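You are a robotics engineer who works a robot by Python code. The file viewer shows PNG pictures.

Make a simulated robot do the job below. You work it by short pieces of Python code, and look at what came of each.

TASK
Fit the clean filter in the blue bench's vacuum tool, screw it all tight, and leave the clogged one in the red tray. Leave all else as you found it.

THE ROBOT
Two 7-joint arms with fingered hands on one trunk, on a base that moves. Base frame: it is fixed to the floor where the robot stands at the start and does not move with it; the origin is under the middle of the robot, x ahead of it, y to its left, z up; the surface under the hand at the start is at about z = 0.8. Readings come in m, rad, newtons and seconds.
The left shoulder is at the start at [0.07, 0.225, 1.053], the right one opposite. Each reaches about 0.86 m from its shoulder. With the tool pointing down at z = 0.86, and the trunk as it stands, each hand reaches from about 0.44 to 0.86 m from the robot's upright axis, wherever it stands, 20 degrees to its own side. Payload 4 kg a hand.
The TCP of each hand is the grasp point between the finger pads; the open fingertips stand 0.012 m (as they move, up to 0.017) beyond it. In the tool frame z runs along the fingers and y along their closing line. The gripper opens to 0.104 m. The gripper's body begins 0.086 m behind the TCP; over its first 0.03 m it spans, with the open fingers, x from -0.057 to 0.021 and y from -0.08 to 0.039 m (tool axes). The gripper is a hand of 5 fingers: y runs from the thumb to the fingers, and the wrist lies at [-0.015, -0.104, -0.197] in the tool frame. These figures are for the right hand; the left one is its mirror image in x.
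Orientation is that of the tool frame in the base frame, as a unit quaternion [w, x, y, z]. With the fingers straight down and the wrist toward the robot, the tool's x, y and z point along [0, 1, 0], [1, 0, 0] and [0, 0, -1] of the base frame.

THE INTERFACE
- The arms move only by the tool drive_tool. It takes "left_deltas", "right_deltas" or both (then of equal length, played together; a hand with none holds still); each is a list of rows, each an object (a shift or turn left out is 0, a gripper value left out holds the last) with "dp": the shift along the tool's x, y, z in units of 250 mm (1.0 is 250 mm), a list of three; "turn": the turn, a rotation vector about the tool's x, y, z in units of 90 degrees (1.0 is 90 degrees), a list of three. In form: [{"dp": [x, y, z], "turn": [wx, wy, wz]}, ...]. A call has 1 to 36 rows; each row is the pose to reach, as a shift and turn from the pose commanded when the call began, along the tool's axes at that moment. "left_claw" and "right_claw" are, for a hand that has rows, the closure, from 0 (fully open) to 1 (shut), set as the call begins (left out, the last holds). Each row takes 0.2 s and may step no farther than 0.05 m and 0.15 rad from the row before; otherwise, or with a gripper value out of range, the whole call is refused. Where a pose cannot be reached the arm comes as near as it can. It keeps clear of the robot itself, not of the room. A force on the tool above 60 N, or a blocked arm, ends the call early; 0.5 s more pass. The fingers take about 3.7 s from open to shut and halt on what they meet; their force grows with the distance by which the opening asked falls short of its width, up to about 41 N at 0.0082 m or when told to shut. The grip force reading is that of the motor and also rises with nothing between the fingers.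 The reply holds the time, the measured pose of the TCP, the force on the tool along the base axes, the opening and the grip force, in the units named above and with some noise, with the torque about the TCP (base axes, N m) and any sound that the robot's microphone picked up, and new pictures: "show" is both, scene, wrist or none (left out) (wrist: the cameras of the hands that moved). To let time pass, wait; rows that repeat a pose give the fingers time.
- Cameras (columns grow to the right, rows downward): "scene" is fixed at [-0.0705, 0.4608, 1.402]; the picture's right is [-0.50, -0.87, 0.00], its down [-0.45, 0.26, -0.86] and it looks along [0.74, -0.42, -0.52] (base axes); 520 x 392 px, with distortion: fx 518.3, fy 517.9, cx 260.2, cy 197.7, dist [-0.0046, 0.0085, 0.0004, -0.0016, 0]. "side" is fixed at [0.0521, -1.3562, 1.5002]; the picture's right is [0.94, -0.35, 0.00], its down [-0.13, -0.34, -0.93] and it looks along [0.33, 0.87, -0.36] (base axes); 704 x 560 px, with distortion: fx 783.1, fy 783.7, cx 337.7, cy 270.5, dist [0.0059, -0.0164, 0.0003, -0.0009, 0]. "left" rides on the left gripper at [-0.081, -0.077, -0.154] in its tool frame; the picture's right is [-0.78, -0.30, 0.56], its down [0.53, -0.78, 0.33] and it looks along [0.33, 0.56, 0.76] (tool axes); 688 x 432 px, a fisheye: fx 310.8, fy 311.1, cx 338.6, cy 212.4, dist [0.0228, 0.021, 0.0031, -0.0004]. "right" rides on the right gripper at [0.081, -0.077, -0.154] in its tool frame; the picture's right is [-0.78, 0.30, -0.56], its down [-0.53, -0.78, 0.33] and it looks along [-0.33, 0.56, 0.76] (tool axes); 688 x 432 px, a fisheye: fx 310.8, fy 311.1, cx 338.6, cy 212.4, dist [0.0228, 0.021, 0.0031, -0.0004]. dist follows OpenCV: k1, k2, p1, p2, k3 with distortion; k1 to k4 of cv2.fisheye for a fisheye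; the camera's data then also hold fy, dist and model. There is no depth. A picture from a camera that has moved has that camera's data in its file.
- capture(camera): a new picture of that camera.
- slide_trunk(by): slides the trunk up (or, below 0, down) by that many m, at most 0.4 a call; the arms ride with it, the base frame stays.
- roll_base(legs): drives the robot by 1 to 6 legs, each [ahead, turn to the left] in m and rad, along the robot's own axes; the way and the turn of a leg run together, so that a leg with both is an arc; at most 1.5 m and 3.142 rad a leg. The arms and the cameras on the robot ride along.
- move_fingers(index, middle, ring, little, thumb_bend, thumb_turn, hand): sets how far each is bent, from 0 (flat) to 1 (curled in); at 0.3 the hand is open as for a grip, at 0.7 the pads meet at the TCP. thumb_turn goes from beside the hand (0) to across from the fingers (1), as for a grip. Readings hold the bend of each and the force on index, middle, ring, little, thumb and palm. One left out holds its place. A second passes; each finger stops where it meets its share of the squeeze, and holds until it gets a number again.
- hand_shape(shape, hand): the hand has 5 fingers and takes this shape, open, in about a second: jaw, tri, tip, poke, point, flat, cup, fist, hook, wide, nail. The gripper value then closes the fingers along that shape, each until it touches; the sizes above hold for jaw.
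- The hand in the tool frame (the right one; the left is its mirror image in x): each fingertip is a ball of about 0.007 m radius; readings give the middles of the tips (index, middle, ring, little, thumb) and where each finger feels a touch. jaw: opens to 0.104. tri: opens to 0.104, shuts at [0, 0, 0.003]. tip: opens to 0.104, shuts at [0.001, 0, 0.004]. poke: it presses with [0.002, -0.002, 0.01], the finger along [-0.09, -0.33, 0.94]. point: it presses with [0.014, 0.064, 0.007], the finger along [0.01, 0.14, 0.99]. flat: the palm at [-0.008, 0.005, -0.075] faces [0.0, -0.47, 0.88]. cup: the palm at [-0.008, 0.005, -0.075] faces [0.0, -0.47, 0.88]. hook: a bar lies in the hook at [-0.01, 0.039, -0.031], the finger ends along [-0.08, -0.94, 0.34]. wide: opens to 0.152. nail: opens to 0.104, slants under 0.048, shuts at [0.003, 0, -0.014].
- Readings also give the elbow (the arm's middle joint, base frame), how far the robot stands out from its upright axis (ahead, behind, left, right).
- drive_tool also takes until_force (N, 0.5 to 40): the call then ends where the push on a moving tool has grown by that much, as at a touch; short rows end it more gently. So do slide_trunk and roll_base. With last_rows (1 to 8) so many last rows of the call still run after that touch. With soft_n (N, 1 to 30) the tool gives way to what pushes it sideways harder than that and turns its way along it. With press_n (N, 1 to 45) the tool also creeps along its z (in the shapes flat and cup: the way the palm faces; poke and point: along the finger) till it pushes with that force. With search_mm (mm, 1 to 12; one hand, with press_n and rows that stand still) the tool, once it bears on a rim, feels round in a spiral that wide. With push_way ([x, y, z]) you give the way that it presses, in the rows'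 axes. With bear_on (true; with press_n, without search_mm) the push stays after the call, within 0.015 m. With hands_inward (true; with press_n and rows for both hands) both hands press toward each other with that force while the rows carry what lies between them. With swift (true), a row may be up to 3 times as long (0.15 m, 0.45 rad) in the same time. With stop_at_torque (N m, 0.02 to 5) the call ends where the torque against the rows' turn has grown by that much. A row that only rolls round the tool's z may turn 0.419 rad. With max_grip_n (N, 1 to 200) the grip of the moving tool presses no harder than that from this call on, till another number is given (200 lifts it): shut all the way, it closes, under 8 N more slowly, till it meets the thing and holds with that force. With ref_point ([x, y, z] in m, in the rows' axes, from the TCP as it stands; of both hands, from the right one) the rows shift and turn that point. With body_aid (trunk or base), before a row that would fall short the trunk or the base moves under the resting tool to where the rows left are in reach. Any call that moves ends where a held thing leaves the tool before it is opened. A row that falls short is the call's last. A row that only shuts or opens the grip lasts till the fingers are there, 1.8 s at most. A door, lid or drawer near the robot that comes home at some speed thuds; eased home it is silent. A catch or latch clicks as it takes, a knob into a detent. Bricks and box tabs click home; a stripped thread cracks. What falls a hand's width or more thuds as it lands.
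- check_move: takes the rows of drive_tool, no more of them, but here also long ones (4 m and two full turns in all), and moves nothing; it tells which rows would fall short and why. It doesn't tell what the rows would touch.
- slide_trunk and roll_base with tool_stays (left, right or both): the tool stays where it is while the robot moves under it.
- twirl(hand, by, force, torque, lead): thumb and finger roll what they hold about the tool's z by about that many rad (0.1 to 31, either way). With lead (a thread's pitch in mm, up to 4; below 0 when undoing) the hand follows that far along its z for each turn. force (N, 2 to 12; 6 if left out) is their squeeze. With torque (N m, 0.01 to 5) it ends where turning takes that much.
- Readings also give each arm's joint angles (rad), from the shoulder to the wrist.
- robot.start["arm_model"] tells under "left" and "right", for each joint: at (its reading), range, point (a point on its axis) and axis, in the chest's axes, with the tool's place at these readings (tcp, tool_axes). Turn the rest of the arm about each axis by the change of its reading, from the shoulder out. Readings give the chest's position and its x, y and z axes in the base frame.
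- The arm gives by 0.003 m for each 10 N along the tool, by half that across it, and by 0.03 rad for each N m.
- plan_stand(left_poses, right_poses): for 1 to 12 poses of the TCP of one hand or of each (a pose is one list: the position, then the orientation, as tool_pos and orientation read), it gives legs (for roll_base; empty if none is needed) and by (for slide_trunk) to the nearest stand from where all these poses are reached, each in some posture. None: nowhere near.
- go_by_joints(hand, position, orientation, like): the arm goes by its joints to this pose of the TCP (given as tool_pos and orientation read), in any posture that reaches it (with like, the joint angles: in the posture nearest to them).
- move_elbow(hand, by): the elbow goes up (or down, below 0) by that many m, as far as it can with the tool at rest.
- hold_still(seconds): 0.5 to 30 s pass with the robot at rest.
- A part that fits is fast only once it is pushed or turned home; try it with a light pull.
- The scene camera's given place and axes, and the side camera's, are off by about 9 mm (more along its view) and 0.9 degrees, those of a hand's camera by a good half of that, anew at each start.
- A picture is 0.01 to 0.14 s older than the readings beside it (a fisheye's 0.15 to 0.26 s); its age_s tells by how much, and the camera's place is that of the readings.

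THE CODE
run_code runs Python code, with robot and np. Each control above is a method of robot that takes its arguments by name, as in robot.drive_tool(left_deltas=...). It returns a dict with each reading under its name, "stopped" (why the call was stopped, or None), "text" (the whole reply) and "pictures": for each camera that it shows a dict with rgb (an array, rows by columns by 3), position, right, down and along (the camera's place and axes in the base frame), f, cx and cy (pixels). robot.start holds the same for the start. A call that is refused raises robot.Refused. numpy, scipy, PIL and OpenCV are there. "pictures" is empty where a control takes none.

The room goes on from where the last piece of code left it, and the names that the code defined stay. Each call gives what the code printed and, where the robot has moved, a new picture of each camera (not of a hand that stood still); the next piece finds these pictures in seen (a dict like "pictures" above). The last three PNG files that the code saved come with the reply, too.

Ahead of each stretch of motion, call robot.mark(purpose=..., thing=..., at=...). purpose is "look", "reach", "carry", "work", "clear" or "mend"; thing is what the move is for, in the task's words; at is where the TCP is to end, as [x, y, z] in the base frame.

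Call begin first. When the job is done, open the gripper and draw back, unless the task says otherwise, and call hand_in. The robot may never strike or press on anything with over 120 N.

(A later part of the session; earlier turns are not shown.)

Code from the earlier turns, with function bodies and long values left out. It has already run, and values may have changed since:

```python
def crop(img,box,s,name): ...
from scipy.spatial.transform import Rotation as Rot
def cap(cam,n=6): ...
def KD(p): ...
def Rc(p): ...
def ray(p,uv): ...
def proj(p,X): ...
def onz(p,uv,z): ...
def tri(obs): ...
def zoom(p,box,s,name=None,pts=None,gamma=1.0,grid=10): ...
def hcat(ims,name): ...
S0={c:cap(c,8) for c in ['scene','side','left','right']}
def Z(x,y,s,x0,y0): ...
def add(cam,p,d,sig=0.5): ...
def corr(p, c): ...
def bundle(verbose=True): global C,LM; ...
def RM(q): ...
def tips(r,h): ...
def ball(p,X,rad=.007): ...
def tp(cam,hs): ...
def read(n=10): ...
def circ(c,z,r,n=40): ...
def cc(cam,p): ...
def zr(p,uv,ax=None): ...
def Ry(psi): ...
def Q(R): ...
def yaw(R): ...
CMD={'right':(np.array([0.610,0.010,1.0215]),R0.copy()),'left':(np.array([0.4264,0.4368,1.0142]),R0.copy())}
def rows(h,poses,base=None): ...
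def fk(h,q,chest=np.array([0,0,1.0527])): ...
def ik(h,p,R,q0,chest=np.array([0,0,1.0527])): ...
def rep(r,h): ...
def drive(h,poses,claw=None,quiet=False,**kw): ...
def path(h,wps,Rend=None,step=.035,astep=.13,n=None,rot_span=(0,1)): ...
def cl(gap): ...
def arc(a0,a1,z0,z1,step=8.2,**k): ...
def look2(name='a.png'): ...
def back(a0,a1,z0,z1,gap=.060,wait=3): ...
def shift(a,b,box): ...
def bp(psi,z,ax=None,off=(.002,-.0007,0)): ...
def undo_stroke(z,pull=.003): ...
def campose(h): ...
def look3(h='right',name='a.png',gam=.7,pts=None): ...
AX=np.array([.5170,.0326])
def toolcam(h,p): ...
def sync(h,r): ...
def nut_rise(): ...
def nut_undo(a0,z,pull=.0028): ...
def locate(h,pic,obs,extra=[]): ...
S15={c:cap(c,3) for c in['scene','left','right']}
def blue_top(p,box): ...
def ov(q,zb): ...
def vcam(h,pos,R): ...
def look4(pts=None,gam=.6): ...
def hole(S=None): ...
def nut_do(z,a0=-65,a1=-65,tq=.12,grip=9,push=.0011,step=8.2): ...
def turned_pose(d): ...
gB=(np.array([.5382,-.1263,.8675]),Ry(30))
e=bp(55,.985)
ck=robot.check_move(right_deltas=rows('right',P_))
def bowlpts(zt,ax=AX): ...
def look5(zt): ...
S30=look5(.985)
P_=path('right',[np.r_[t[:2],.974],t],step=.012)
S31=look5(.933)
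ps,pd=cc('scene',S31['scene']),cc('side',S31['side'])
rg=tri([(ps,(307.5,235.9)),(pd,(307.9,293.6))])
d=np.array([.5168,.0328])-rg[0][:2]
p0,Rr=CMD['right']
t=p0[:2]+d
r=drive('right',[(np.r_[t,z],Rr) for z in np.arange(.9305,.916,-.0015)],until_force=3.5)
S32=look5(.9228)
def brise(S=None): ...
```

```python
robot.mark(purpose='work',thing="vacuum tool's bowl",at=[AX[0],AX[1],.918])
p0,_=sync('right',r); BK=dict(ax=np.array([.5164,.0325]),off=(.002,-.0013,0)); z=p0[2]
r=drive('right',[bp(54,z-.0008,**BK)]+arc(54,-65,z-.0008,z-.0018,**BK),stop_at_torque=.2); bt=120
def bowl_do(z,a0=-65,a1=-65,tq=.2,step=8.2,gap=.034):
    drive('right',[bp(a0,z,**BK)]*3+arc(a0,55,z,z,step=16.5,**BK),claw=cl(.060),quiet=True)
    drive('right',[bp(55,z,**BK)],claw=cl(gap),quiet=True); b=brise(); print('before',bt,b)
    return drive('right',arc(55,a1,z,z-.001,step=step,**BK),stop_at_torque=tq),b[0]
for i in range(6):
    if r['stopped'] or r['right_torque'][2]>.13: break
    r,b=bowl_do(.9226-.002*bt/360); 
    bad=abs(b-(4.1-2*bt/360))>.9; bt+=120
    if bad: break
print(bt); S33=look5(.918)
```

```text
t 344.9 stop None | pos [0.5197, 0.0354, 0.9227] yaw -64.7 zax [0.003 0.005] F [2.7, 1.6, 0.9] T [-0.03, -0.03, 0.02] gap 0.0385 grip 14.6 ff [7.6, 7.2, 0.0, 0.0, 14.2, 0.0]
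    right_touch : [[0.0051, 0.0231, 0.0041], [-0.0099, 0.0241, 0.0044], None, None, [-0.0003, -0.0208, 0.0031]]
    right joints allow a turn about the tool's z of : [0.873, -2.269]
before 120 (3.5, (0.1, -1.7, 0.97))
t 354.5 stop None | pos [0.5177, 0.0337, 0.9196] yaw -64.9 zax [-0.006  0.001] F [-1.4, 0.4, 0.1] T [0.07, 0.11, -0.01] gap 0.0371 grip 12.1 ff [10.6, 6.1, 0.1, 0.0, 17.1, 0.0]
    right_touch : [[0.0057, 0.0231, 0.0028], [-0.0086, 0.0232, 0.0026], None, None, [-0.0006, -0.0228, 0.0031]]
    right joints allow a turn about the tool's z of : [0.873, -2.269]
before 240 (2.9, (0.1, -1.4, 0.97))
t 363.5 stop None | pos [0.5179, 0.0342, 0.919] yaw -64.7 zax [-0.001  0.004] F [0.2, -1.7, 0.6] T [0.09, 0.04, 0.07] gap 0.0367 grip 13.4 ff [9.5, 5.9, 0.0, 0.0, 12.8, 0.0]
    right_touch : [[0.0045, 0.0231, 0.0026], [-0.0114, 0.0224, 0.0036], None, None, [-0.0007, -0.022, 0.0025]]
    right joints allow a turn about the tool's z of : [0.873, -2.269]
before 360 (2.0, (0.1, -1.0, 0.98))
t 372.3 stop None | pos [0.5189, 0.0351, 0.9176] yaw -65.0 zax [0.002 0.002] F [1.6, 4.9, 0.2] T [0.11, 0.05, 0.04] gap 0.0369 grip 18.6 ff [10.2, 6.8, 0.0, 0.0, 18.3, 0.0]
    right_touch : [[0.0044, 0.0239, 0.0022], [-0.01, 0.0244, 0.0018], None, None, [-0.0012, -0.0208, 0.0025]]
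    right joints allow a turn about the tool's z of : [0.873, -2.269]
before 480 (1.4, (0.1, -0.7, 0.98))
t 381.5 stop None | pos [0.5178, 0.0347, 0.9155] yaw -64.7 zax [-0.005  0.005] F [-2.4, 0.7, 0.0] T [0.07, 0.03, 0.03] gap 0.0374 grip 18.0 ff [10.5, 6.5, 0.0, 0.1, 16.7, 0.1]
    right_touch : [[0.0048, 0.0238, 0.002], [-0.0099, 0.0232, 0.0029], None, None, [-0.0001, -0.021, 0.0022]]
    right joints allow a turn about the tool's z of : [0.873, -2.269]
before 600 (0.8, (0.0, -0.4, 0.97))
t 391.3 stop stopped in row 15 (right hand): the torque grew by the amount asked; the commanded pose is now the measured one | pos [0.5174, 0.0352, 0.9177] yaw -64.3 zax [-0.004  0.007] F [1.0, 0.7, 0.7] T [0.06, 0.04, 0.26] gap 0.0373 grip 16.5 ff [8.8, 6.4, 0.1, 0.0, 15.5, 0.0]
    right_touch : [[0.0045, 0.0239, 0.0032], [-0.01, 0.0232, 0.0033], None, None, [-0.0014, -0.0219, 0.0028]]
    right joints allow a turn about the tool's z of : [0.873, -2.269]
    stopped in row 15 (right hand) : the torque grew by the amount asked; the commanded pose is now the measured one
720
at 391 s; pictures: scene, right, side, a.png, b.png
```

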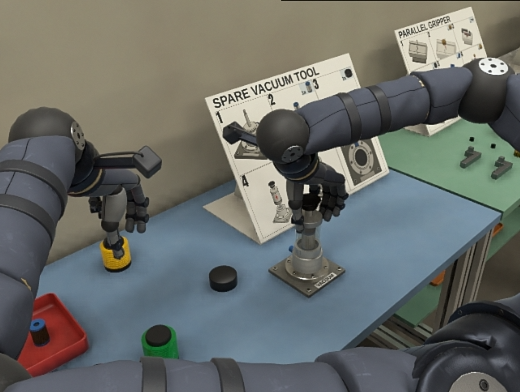

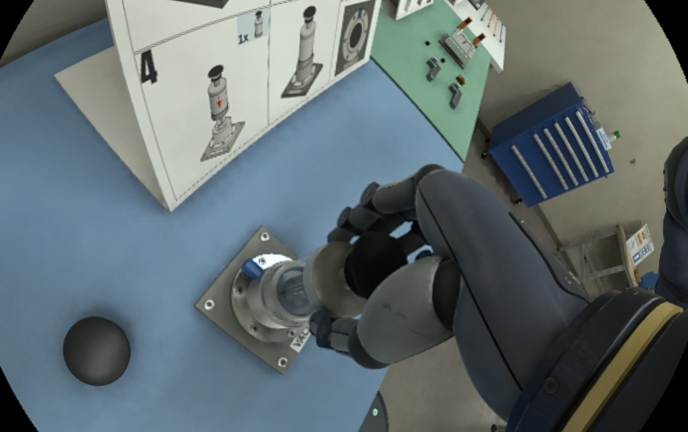

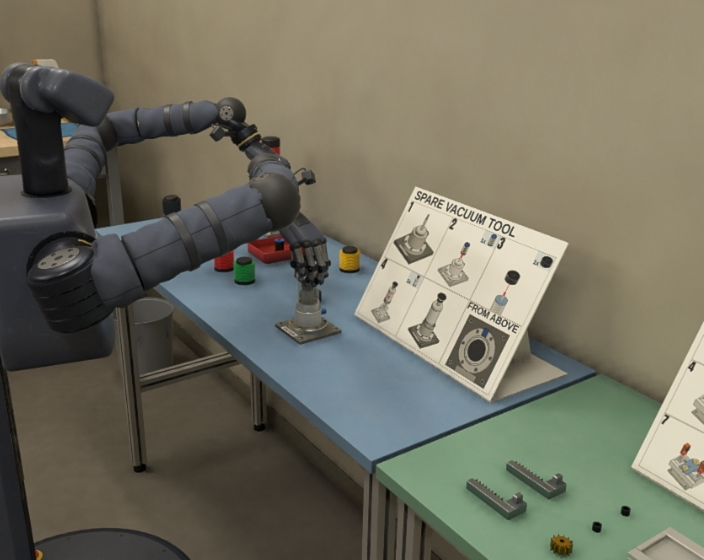

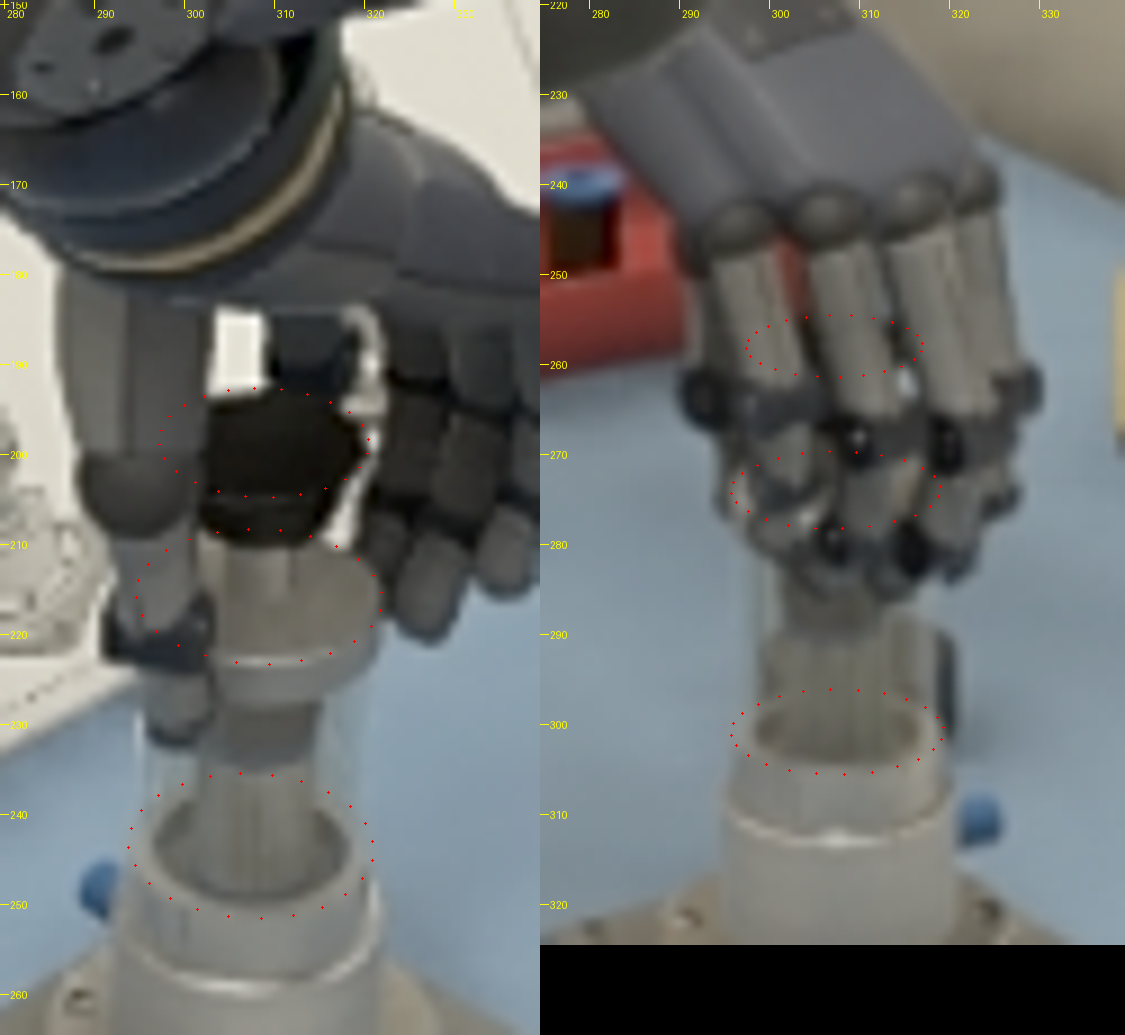

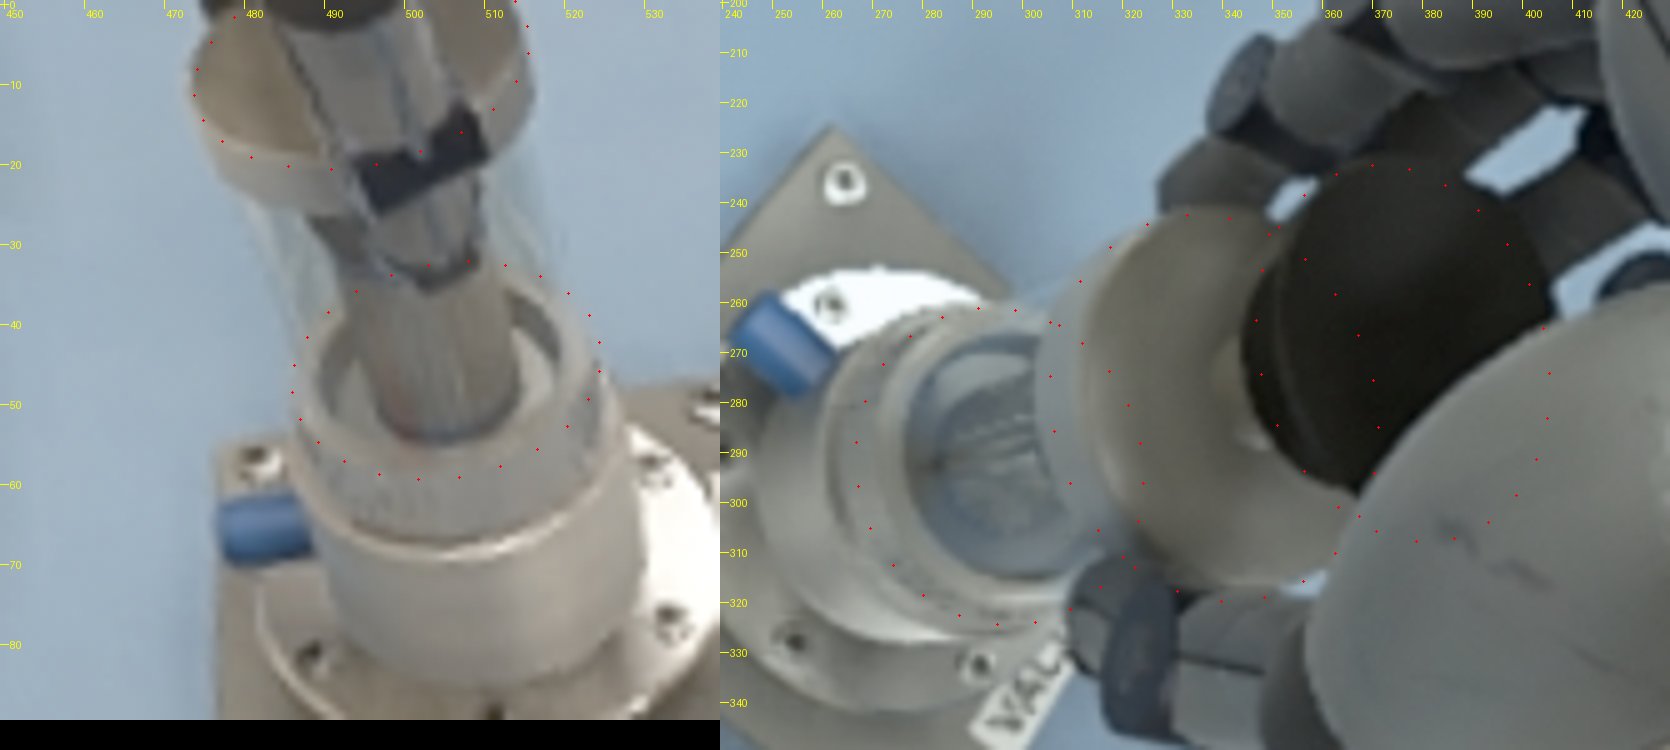

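```python
p0,Rr=sync('right',r); c0=p0+Rr@np.array([-.002,.0013,0])
def turned_pose(d):
    T=Rot.from_euler('z',-d,degrees=True).as_matrix(); return (c0+T@(p0-c0),T@Rr)
P_=[turned_pose(d) for d in np.r_[.5,np.arange(2.5,33,2.5)]]
ck=robot.check_move(right_deltas=rows('right',P_)); print(ck['text'])
if 'every row' in ck['text']:
    r=drive('right',P_,claw=cl(.031),stop_at_torque=.24); print(r['right_joint angles'])
S34=look5(.918)
```

```text
every row is in reach
right fingertips at the last pose, as now bent (base frame): [[0.522, 0.005, 0.914], [0.505, 0.007, 0.913], [0.49, 0.015, 0.917], [0.474, 0.015, 0.93], [0.521, 0.061, 0.915]]
t 393.6 stop stopped in row 9 (right hand): the torque grew by the amount asked; the commanded pose is now the measured one | pos [0.5198, 0.0348, 0.9178] yaw -80.4 zax [0.003 0.012] F [3.6, 0.6, 1.3] T [0.06, -0.01, 0.5] gap 0.0353 grip 19.5 ff [13.7, 7.7, 0.0, 0.0, 19.4, 0.0]
    right_touch : [[0.0053, 0.0243, 0.003], [-0.0102, 0.0236, 0.0022], None, None, [-0.0019, -0.0228, 0.0036]]
    right joints allow a turn about the tool's z of : [0.698, -2.443]
    stopped in row 9 (right hand) : the torque grew by the amount asked; the commanded pose is now the measured one
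[1.892, -0.148, -1.81, 1.194, -1.466, 1.995, -0.51]
at 394 s; pictures: scene, right, side, a.png, b.png
```

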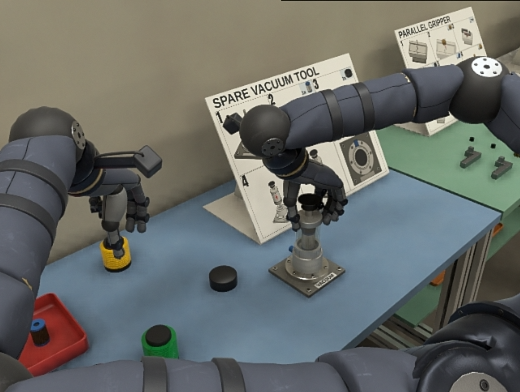

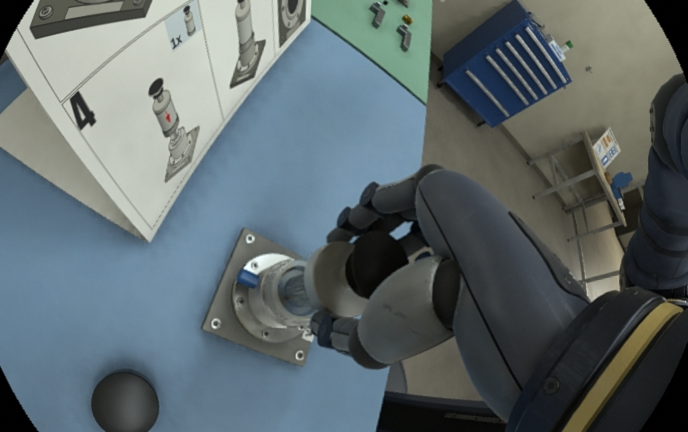

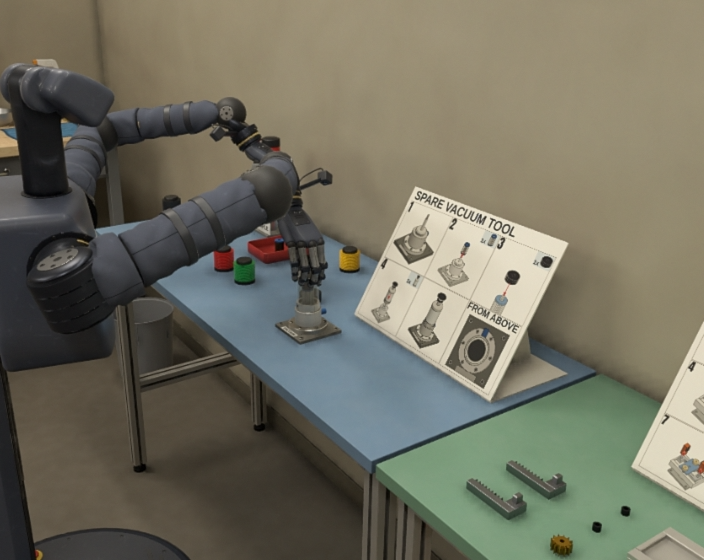

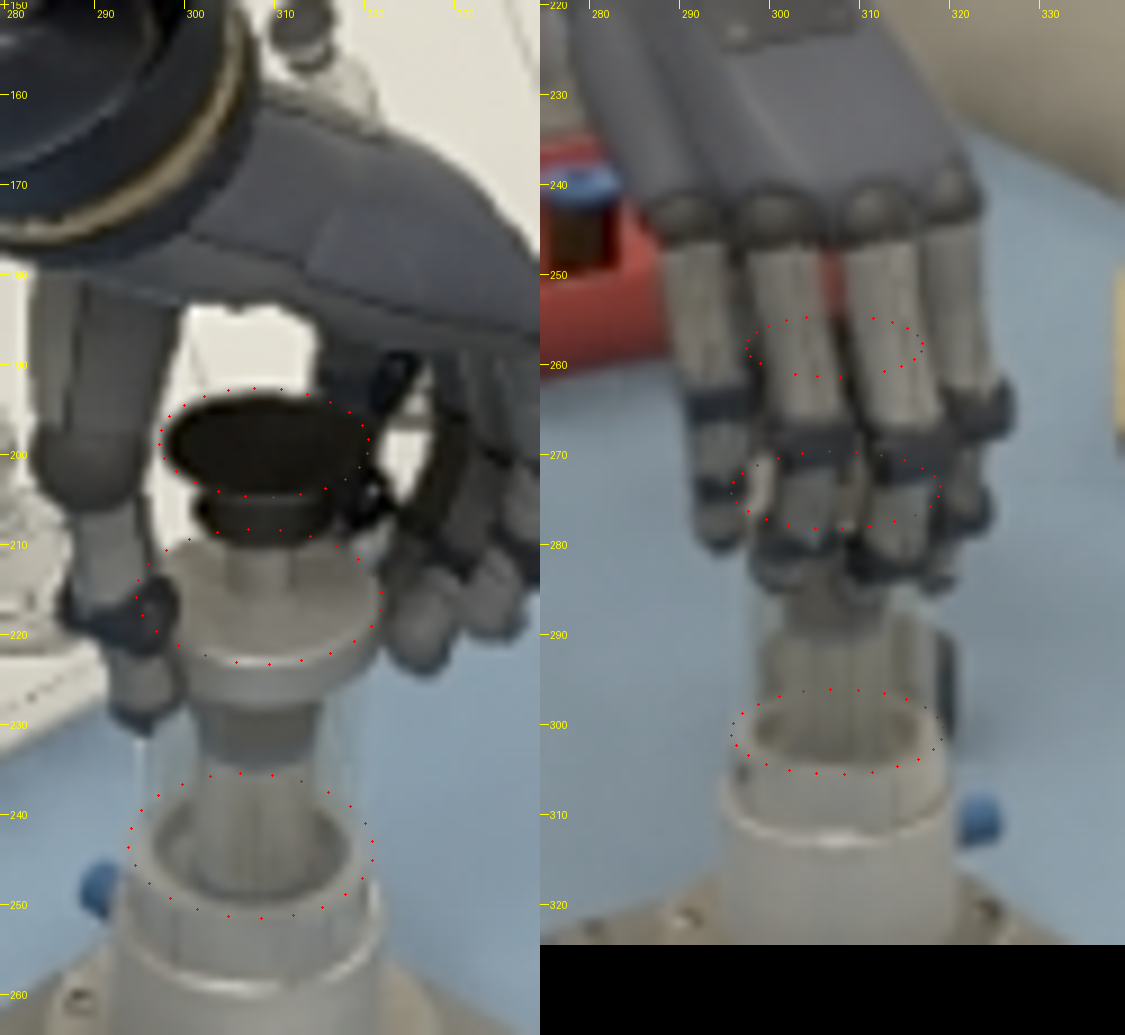

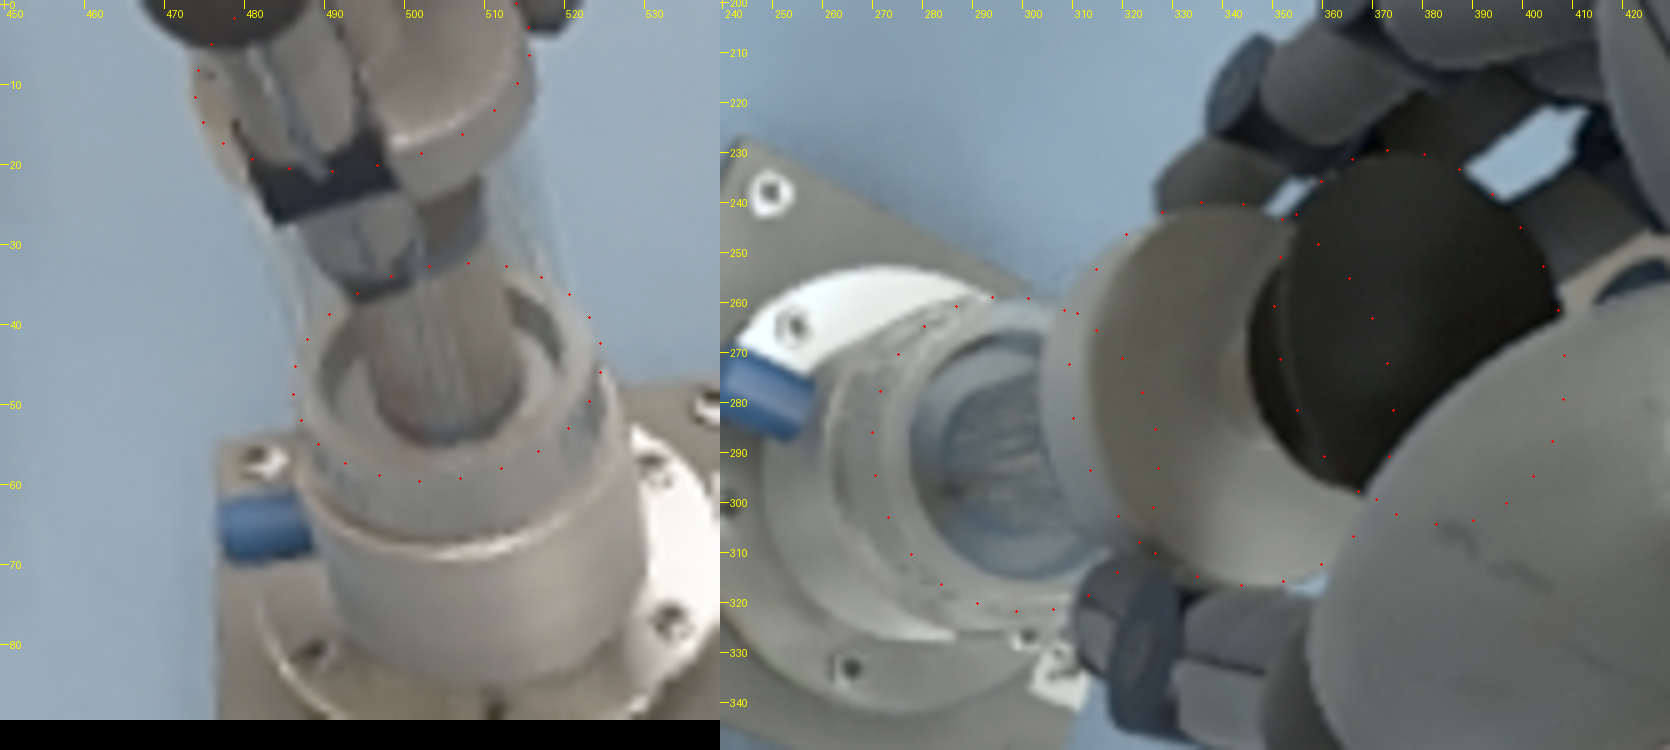

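```python
p0,Rr=sync('right',r); END=np.array([.49,-.19,1.02])
robot.mark(purpose='clear',thing="vacuum tool",at=END.tolist())
P_=[(p0,Rr)]*5+path('right',[p0+[0,0,.035],p0+[0,0,.066],p0+[-.004,-.04,.092],END],Ry(0),step=.035,rot_span=(.25,1))
print(robot.check_move(right_deltas=rows('right',P_))['text'])
r=drive('right',P_,claw=0.0,max_grip_n=200)
SE={c:cap(c,6) for c in['left','right','scene','side']}
print(brise(SE))
hcat([zoom(SE['scene'],(260,185,355,305),5),zoom(S0['scene'],(260,185,355,305),5),zoom(SE['side'],(270,245,350,350),5),zoom(S0['side'],(270,245,350,350),5)],'a.png')
hcat([zoom(SE['scene'],(0,0,520,392),2,grid=100),zoom(S0['scene'],(0,0,520,392),2,grid=100)],'b.png')
for n,b in[('yellow',(98,232,133,272)),('cap',(207,263,239,293)),('board',(225,200,280,246)),('plate',(266,262,346,298)),('green',(141,323,178,345))]: print(n,shift(S0['scene'],SE['scene'],b))
print('tray',shift(S15['scene'],SE['scene'],(52,290,90,352)))
```

```text
every row is in reach
right fingertips at the last pose, as now bent (base frame): [[0.514, -0.184, 1.016], [0.514, -0.202, 1.016], [0.506, -0.218, 1.02], [0.508, -0.233, 1.033], [0.459, -0.192, 1.017]]
t 400.0 stop None | pos [0.4865, -0.1902, 1.0182] yaw -1.0 zax [0.006 0.003] F [-0.1, 0.8, 0.3] T [-0.01, 0.01, -0.01] gap 0.1014 grip 0.1 ff [0.0, 0.0, 0.1, 0.0, 0.1, 0.1]
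    right joints allow a turn about the tool's z of : [5.411, -0.698]
(-0.0, (0.0, 0.0, 0.99))
yellow (0.1, 0.1, 0.8)
cap (-0.1, 0.0, 0.99)
board (0.0, 0.0, 0.99)
plate (0.0, 0.0, 0.99)
green (-0.1, 0.0, 0.99)
tray (0.0, 0.0, 0.98)
at 400 s; pictures: scene, right, side, a.png
```

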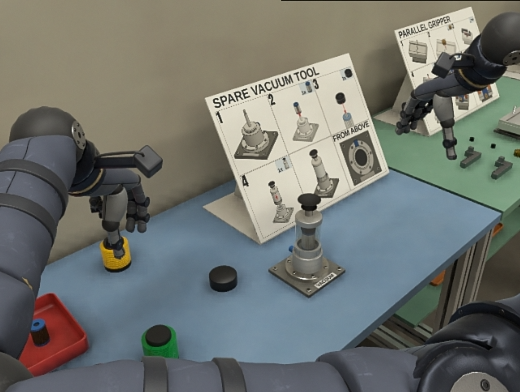

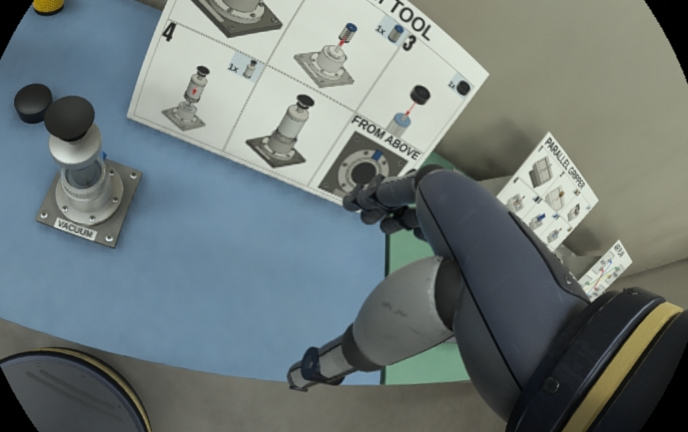

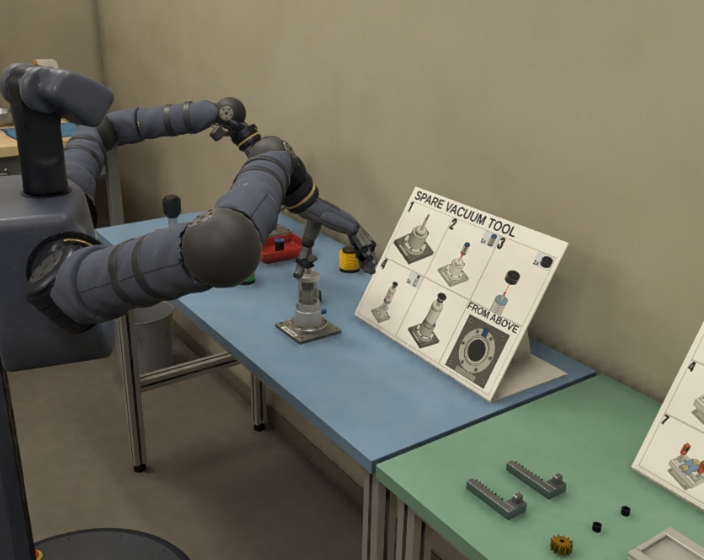

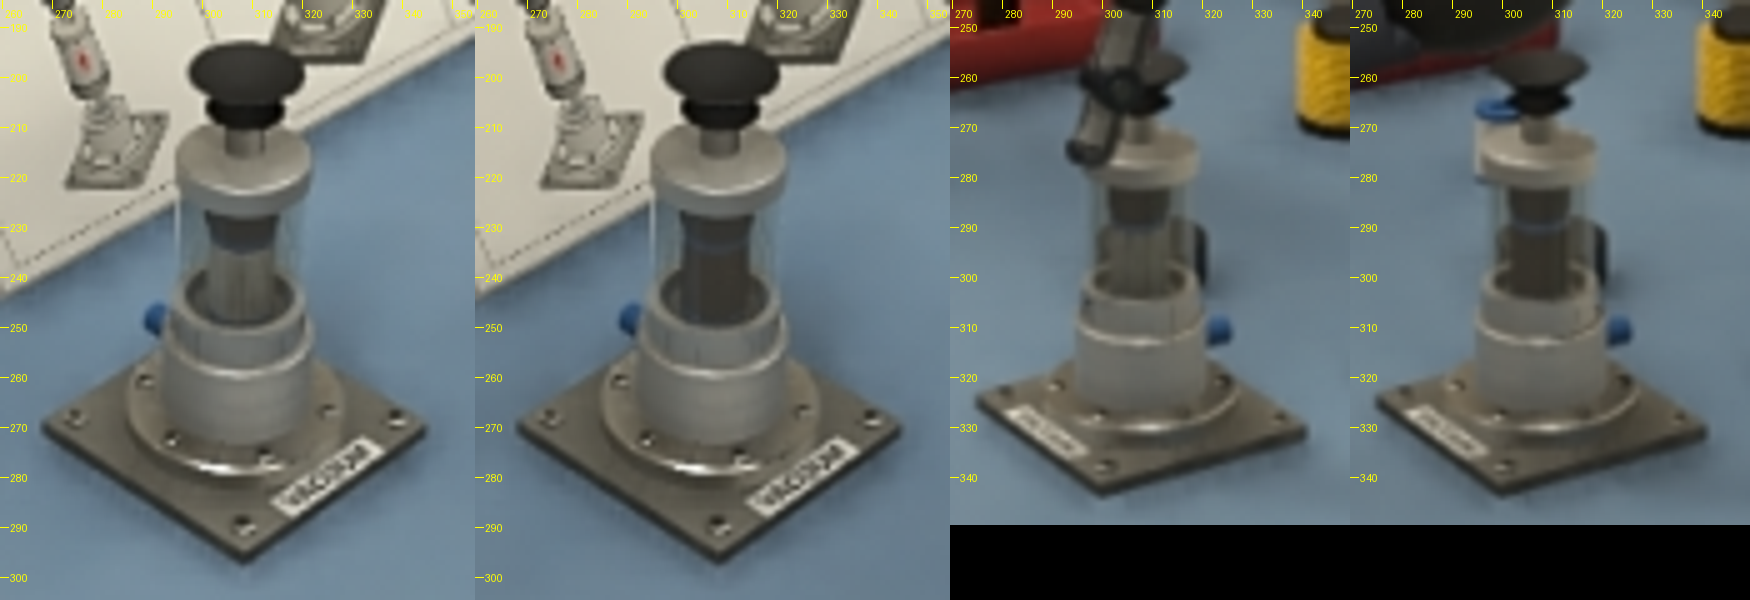

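Request:
hand_in()

```text
Handed in.
```

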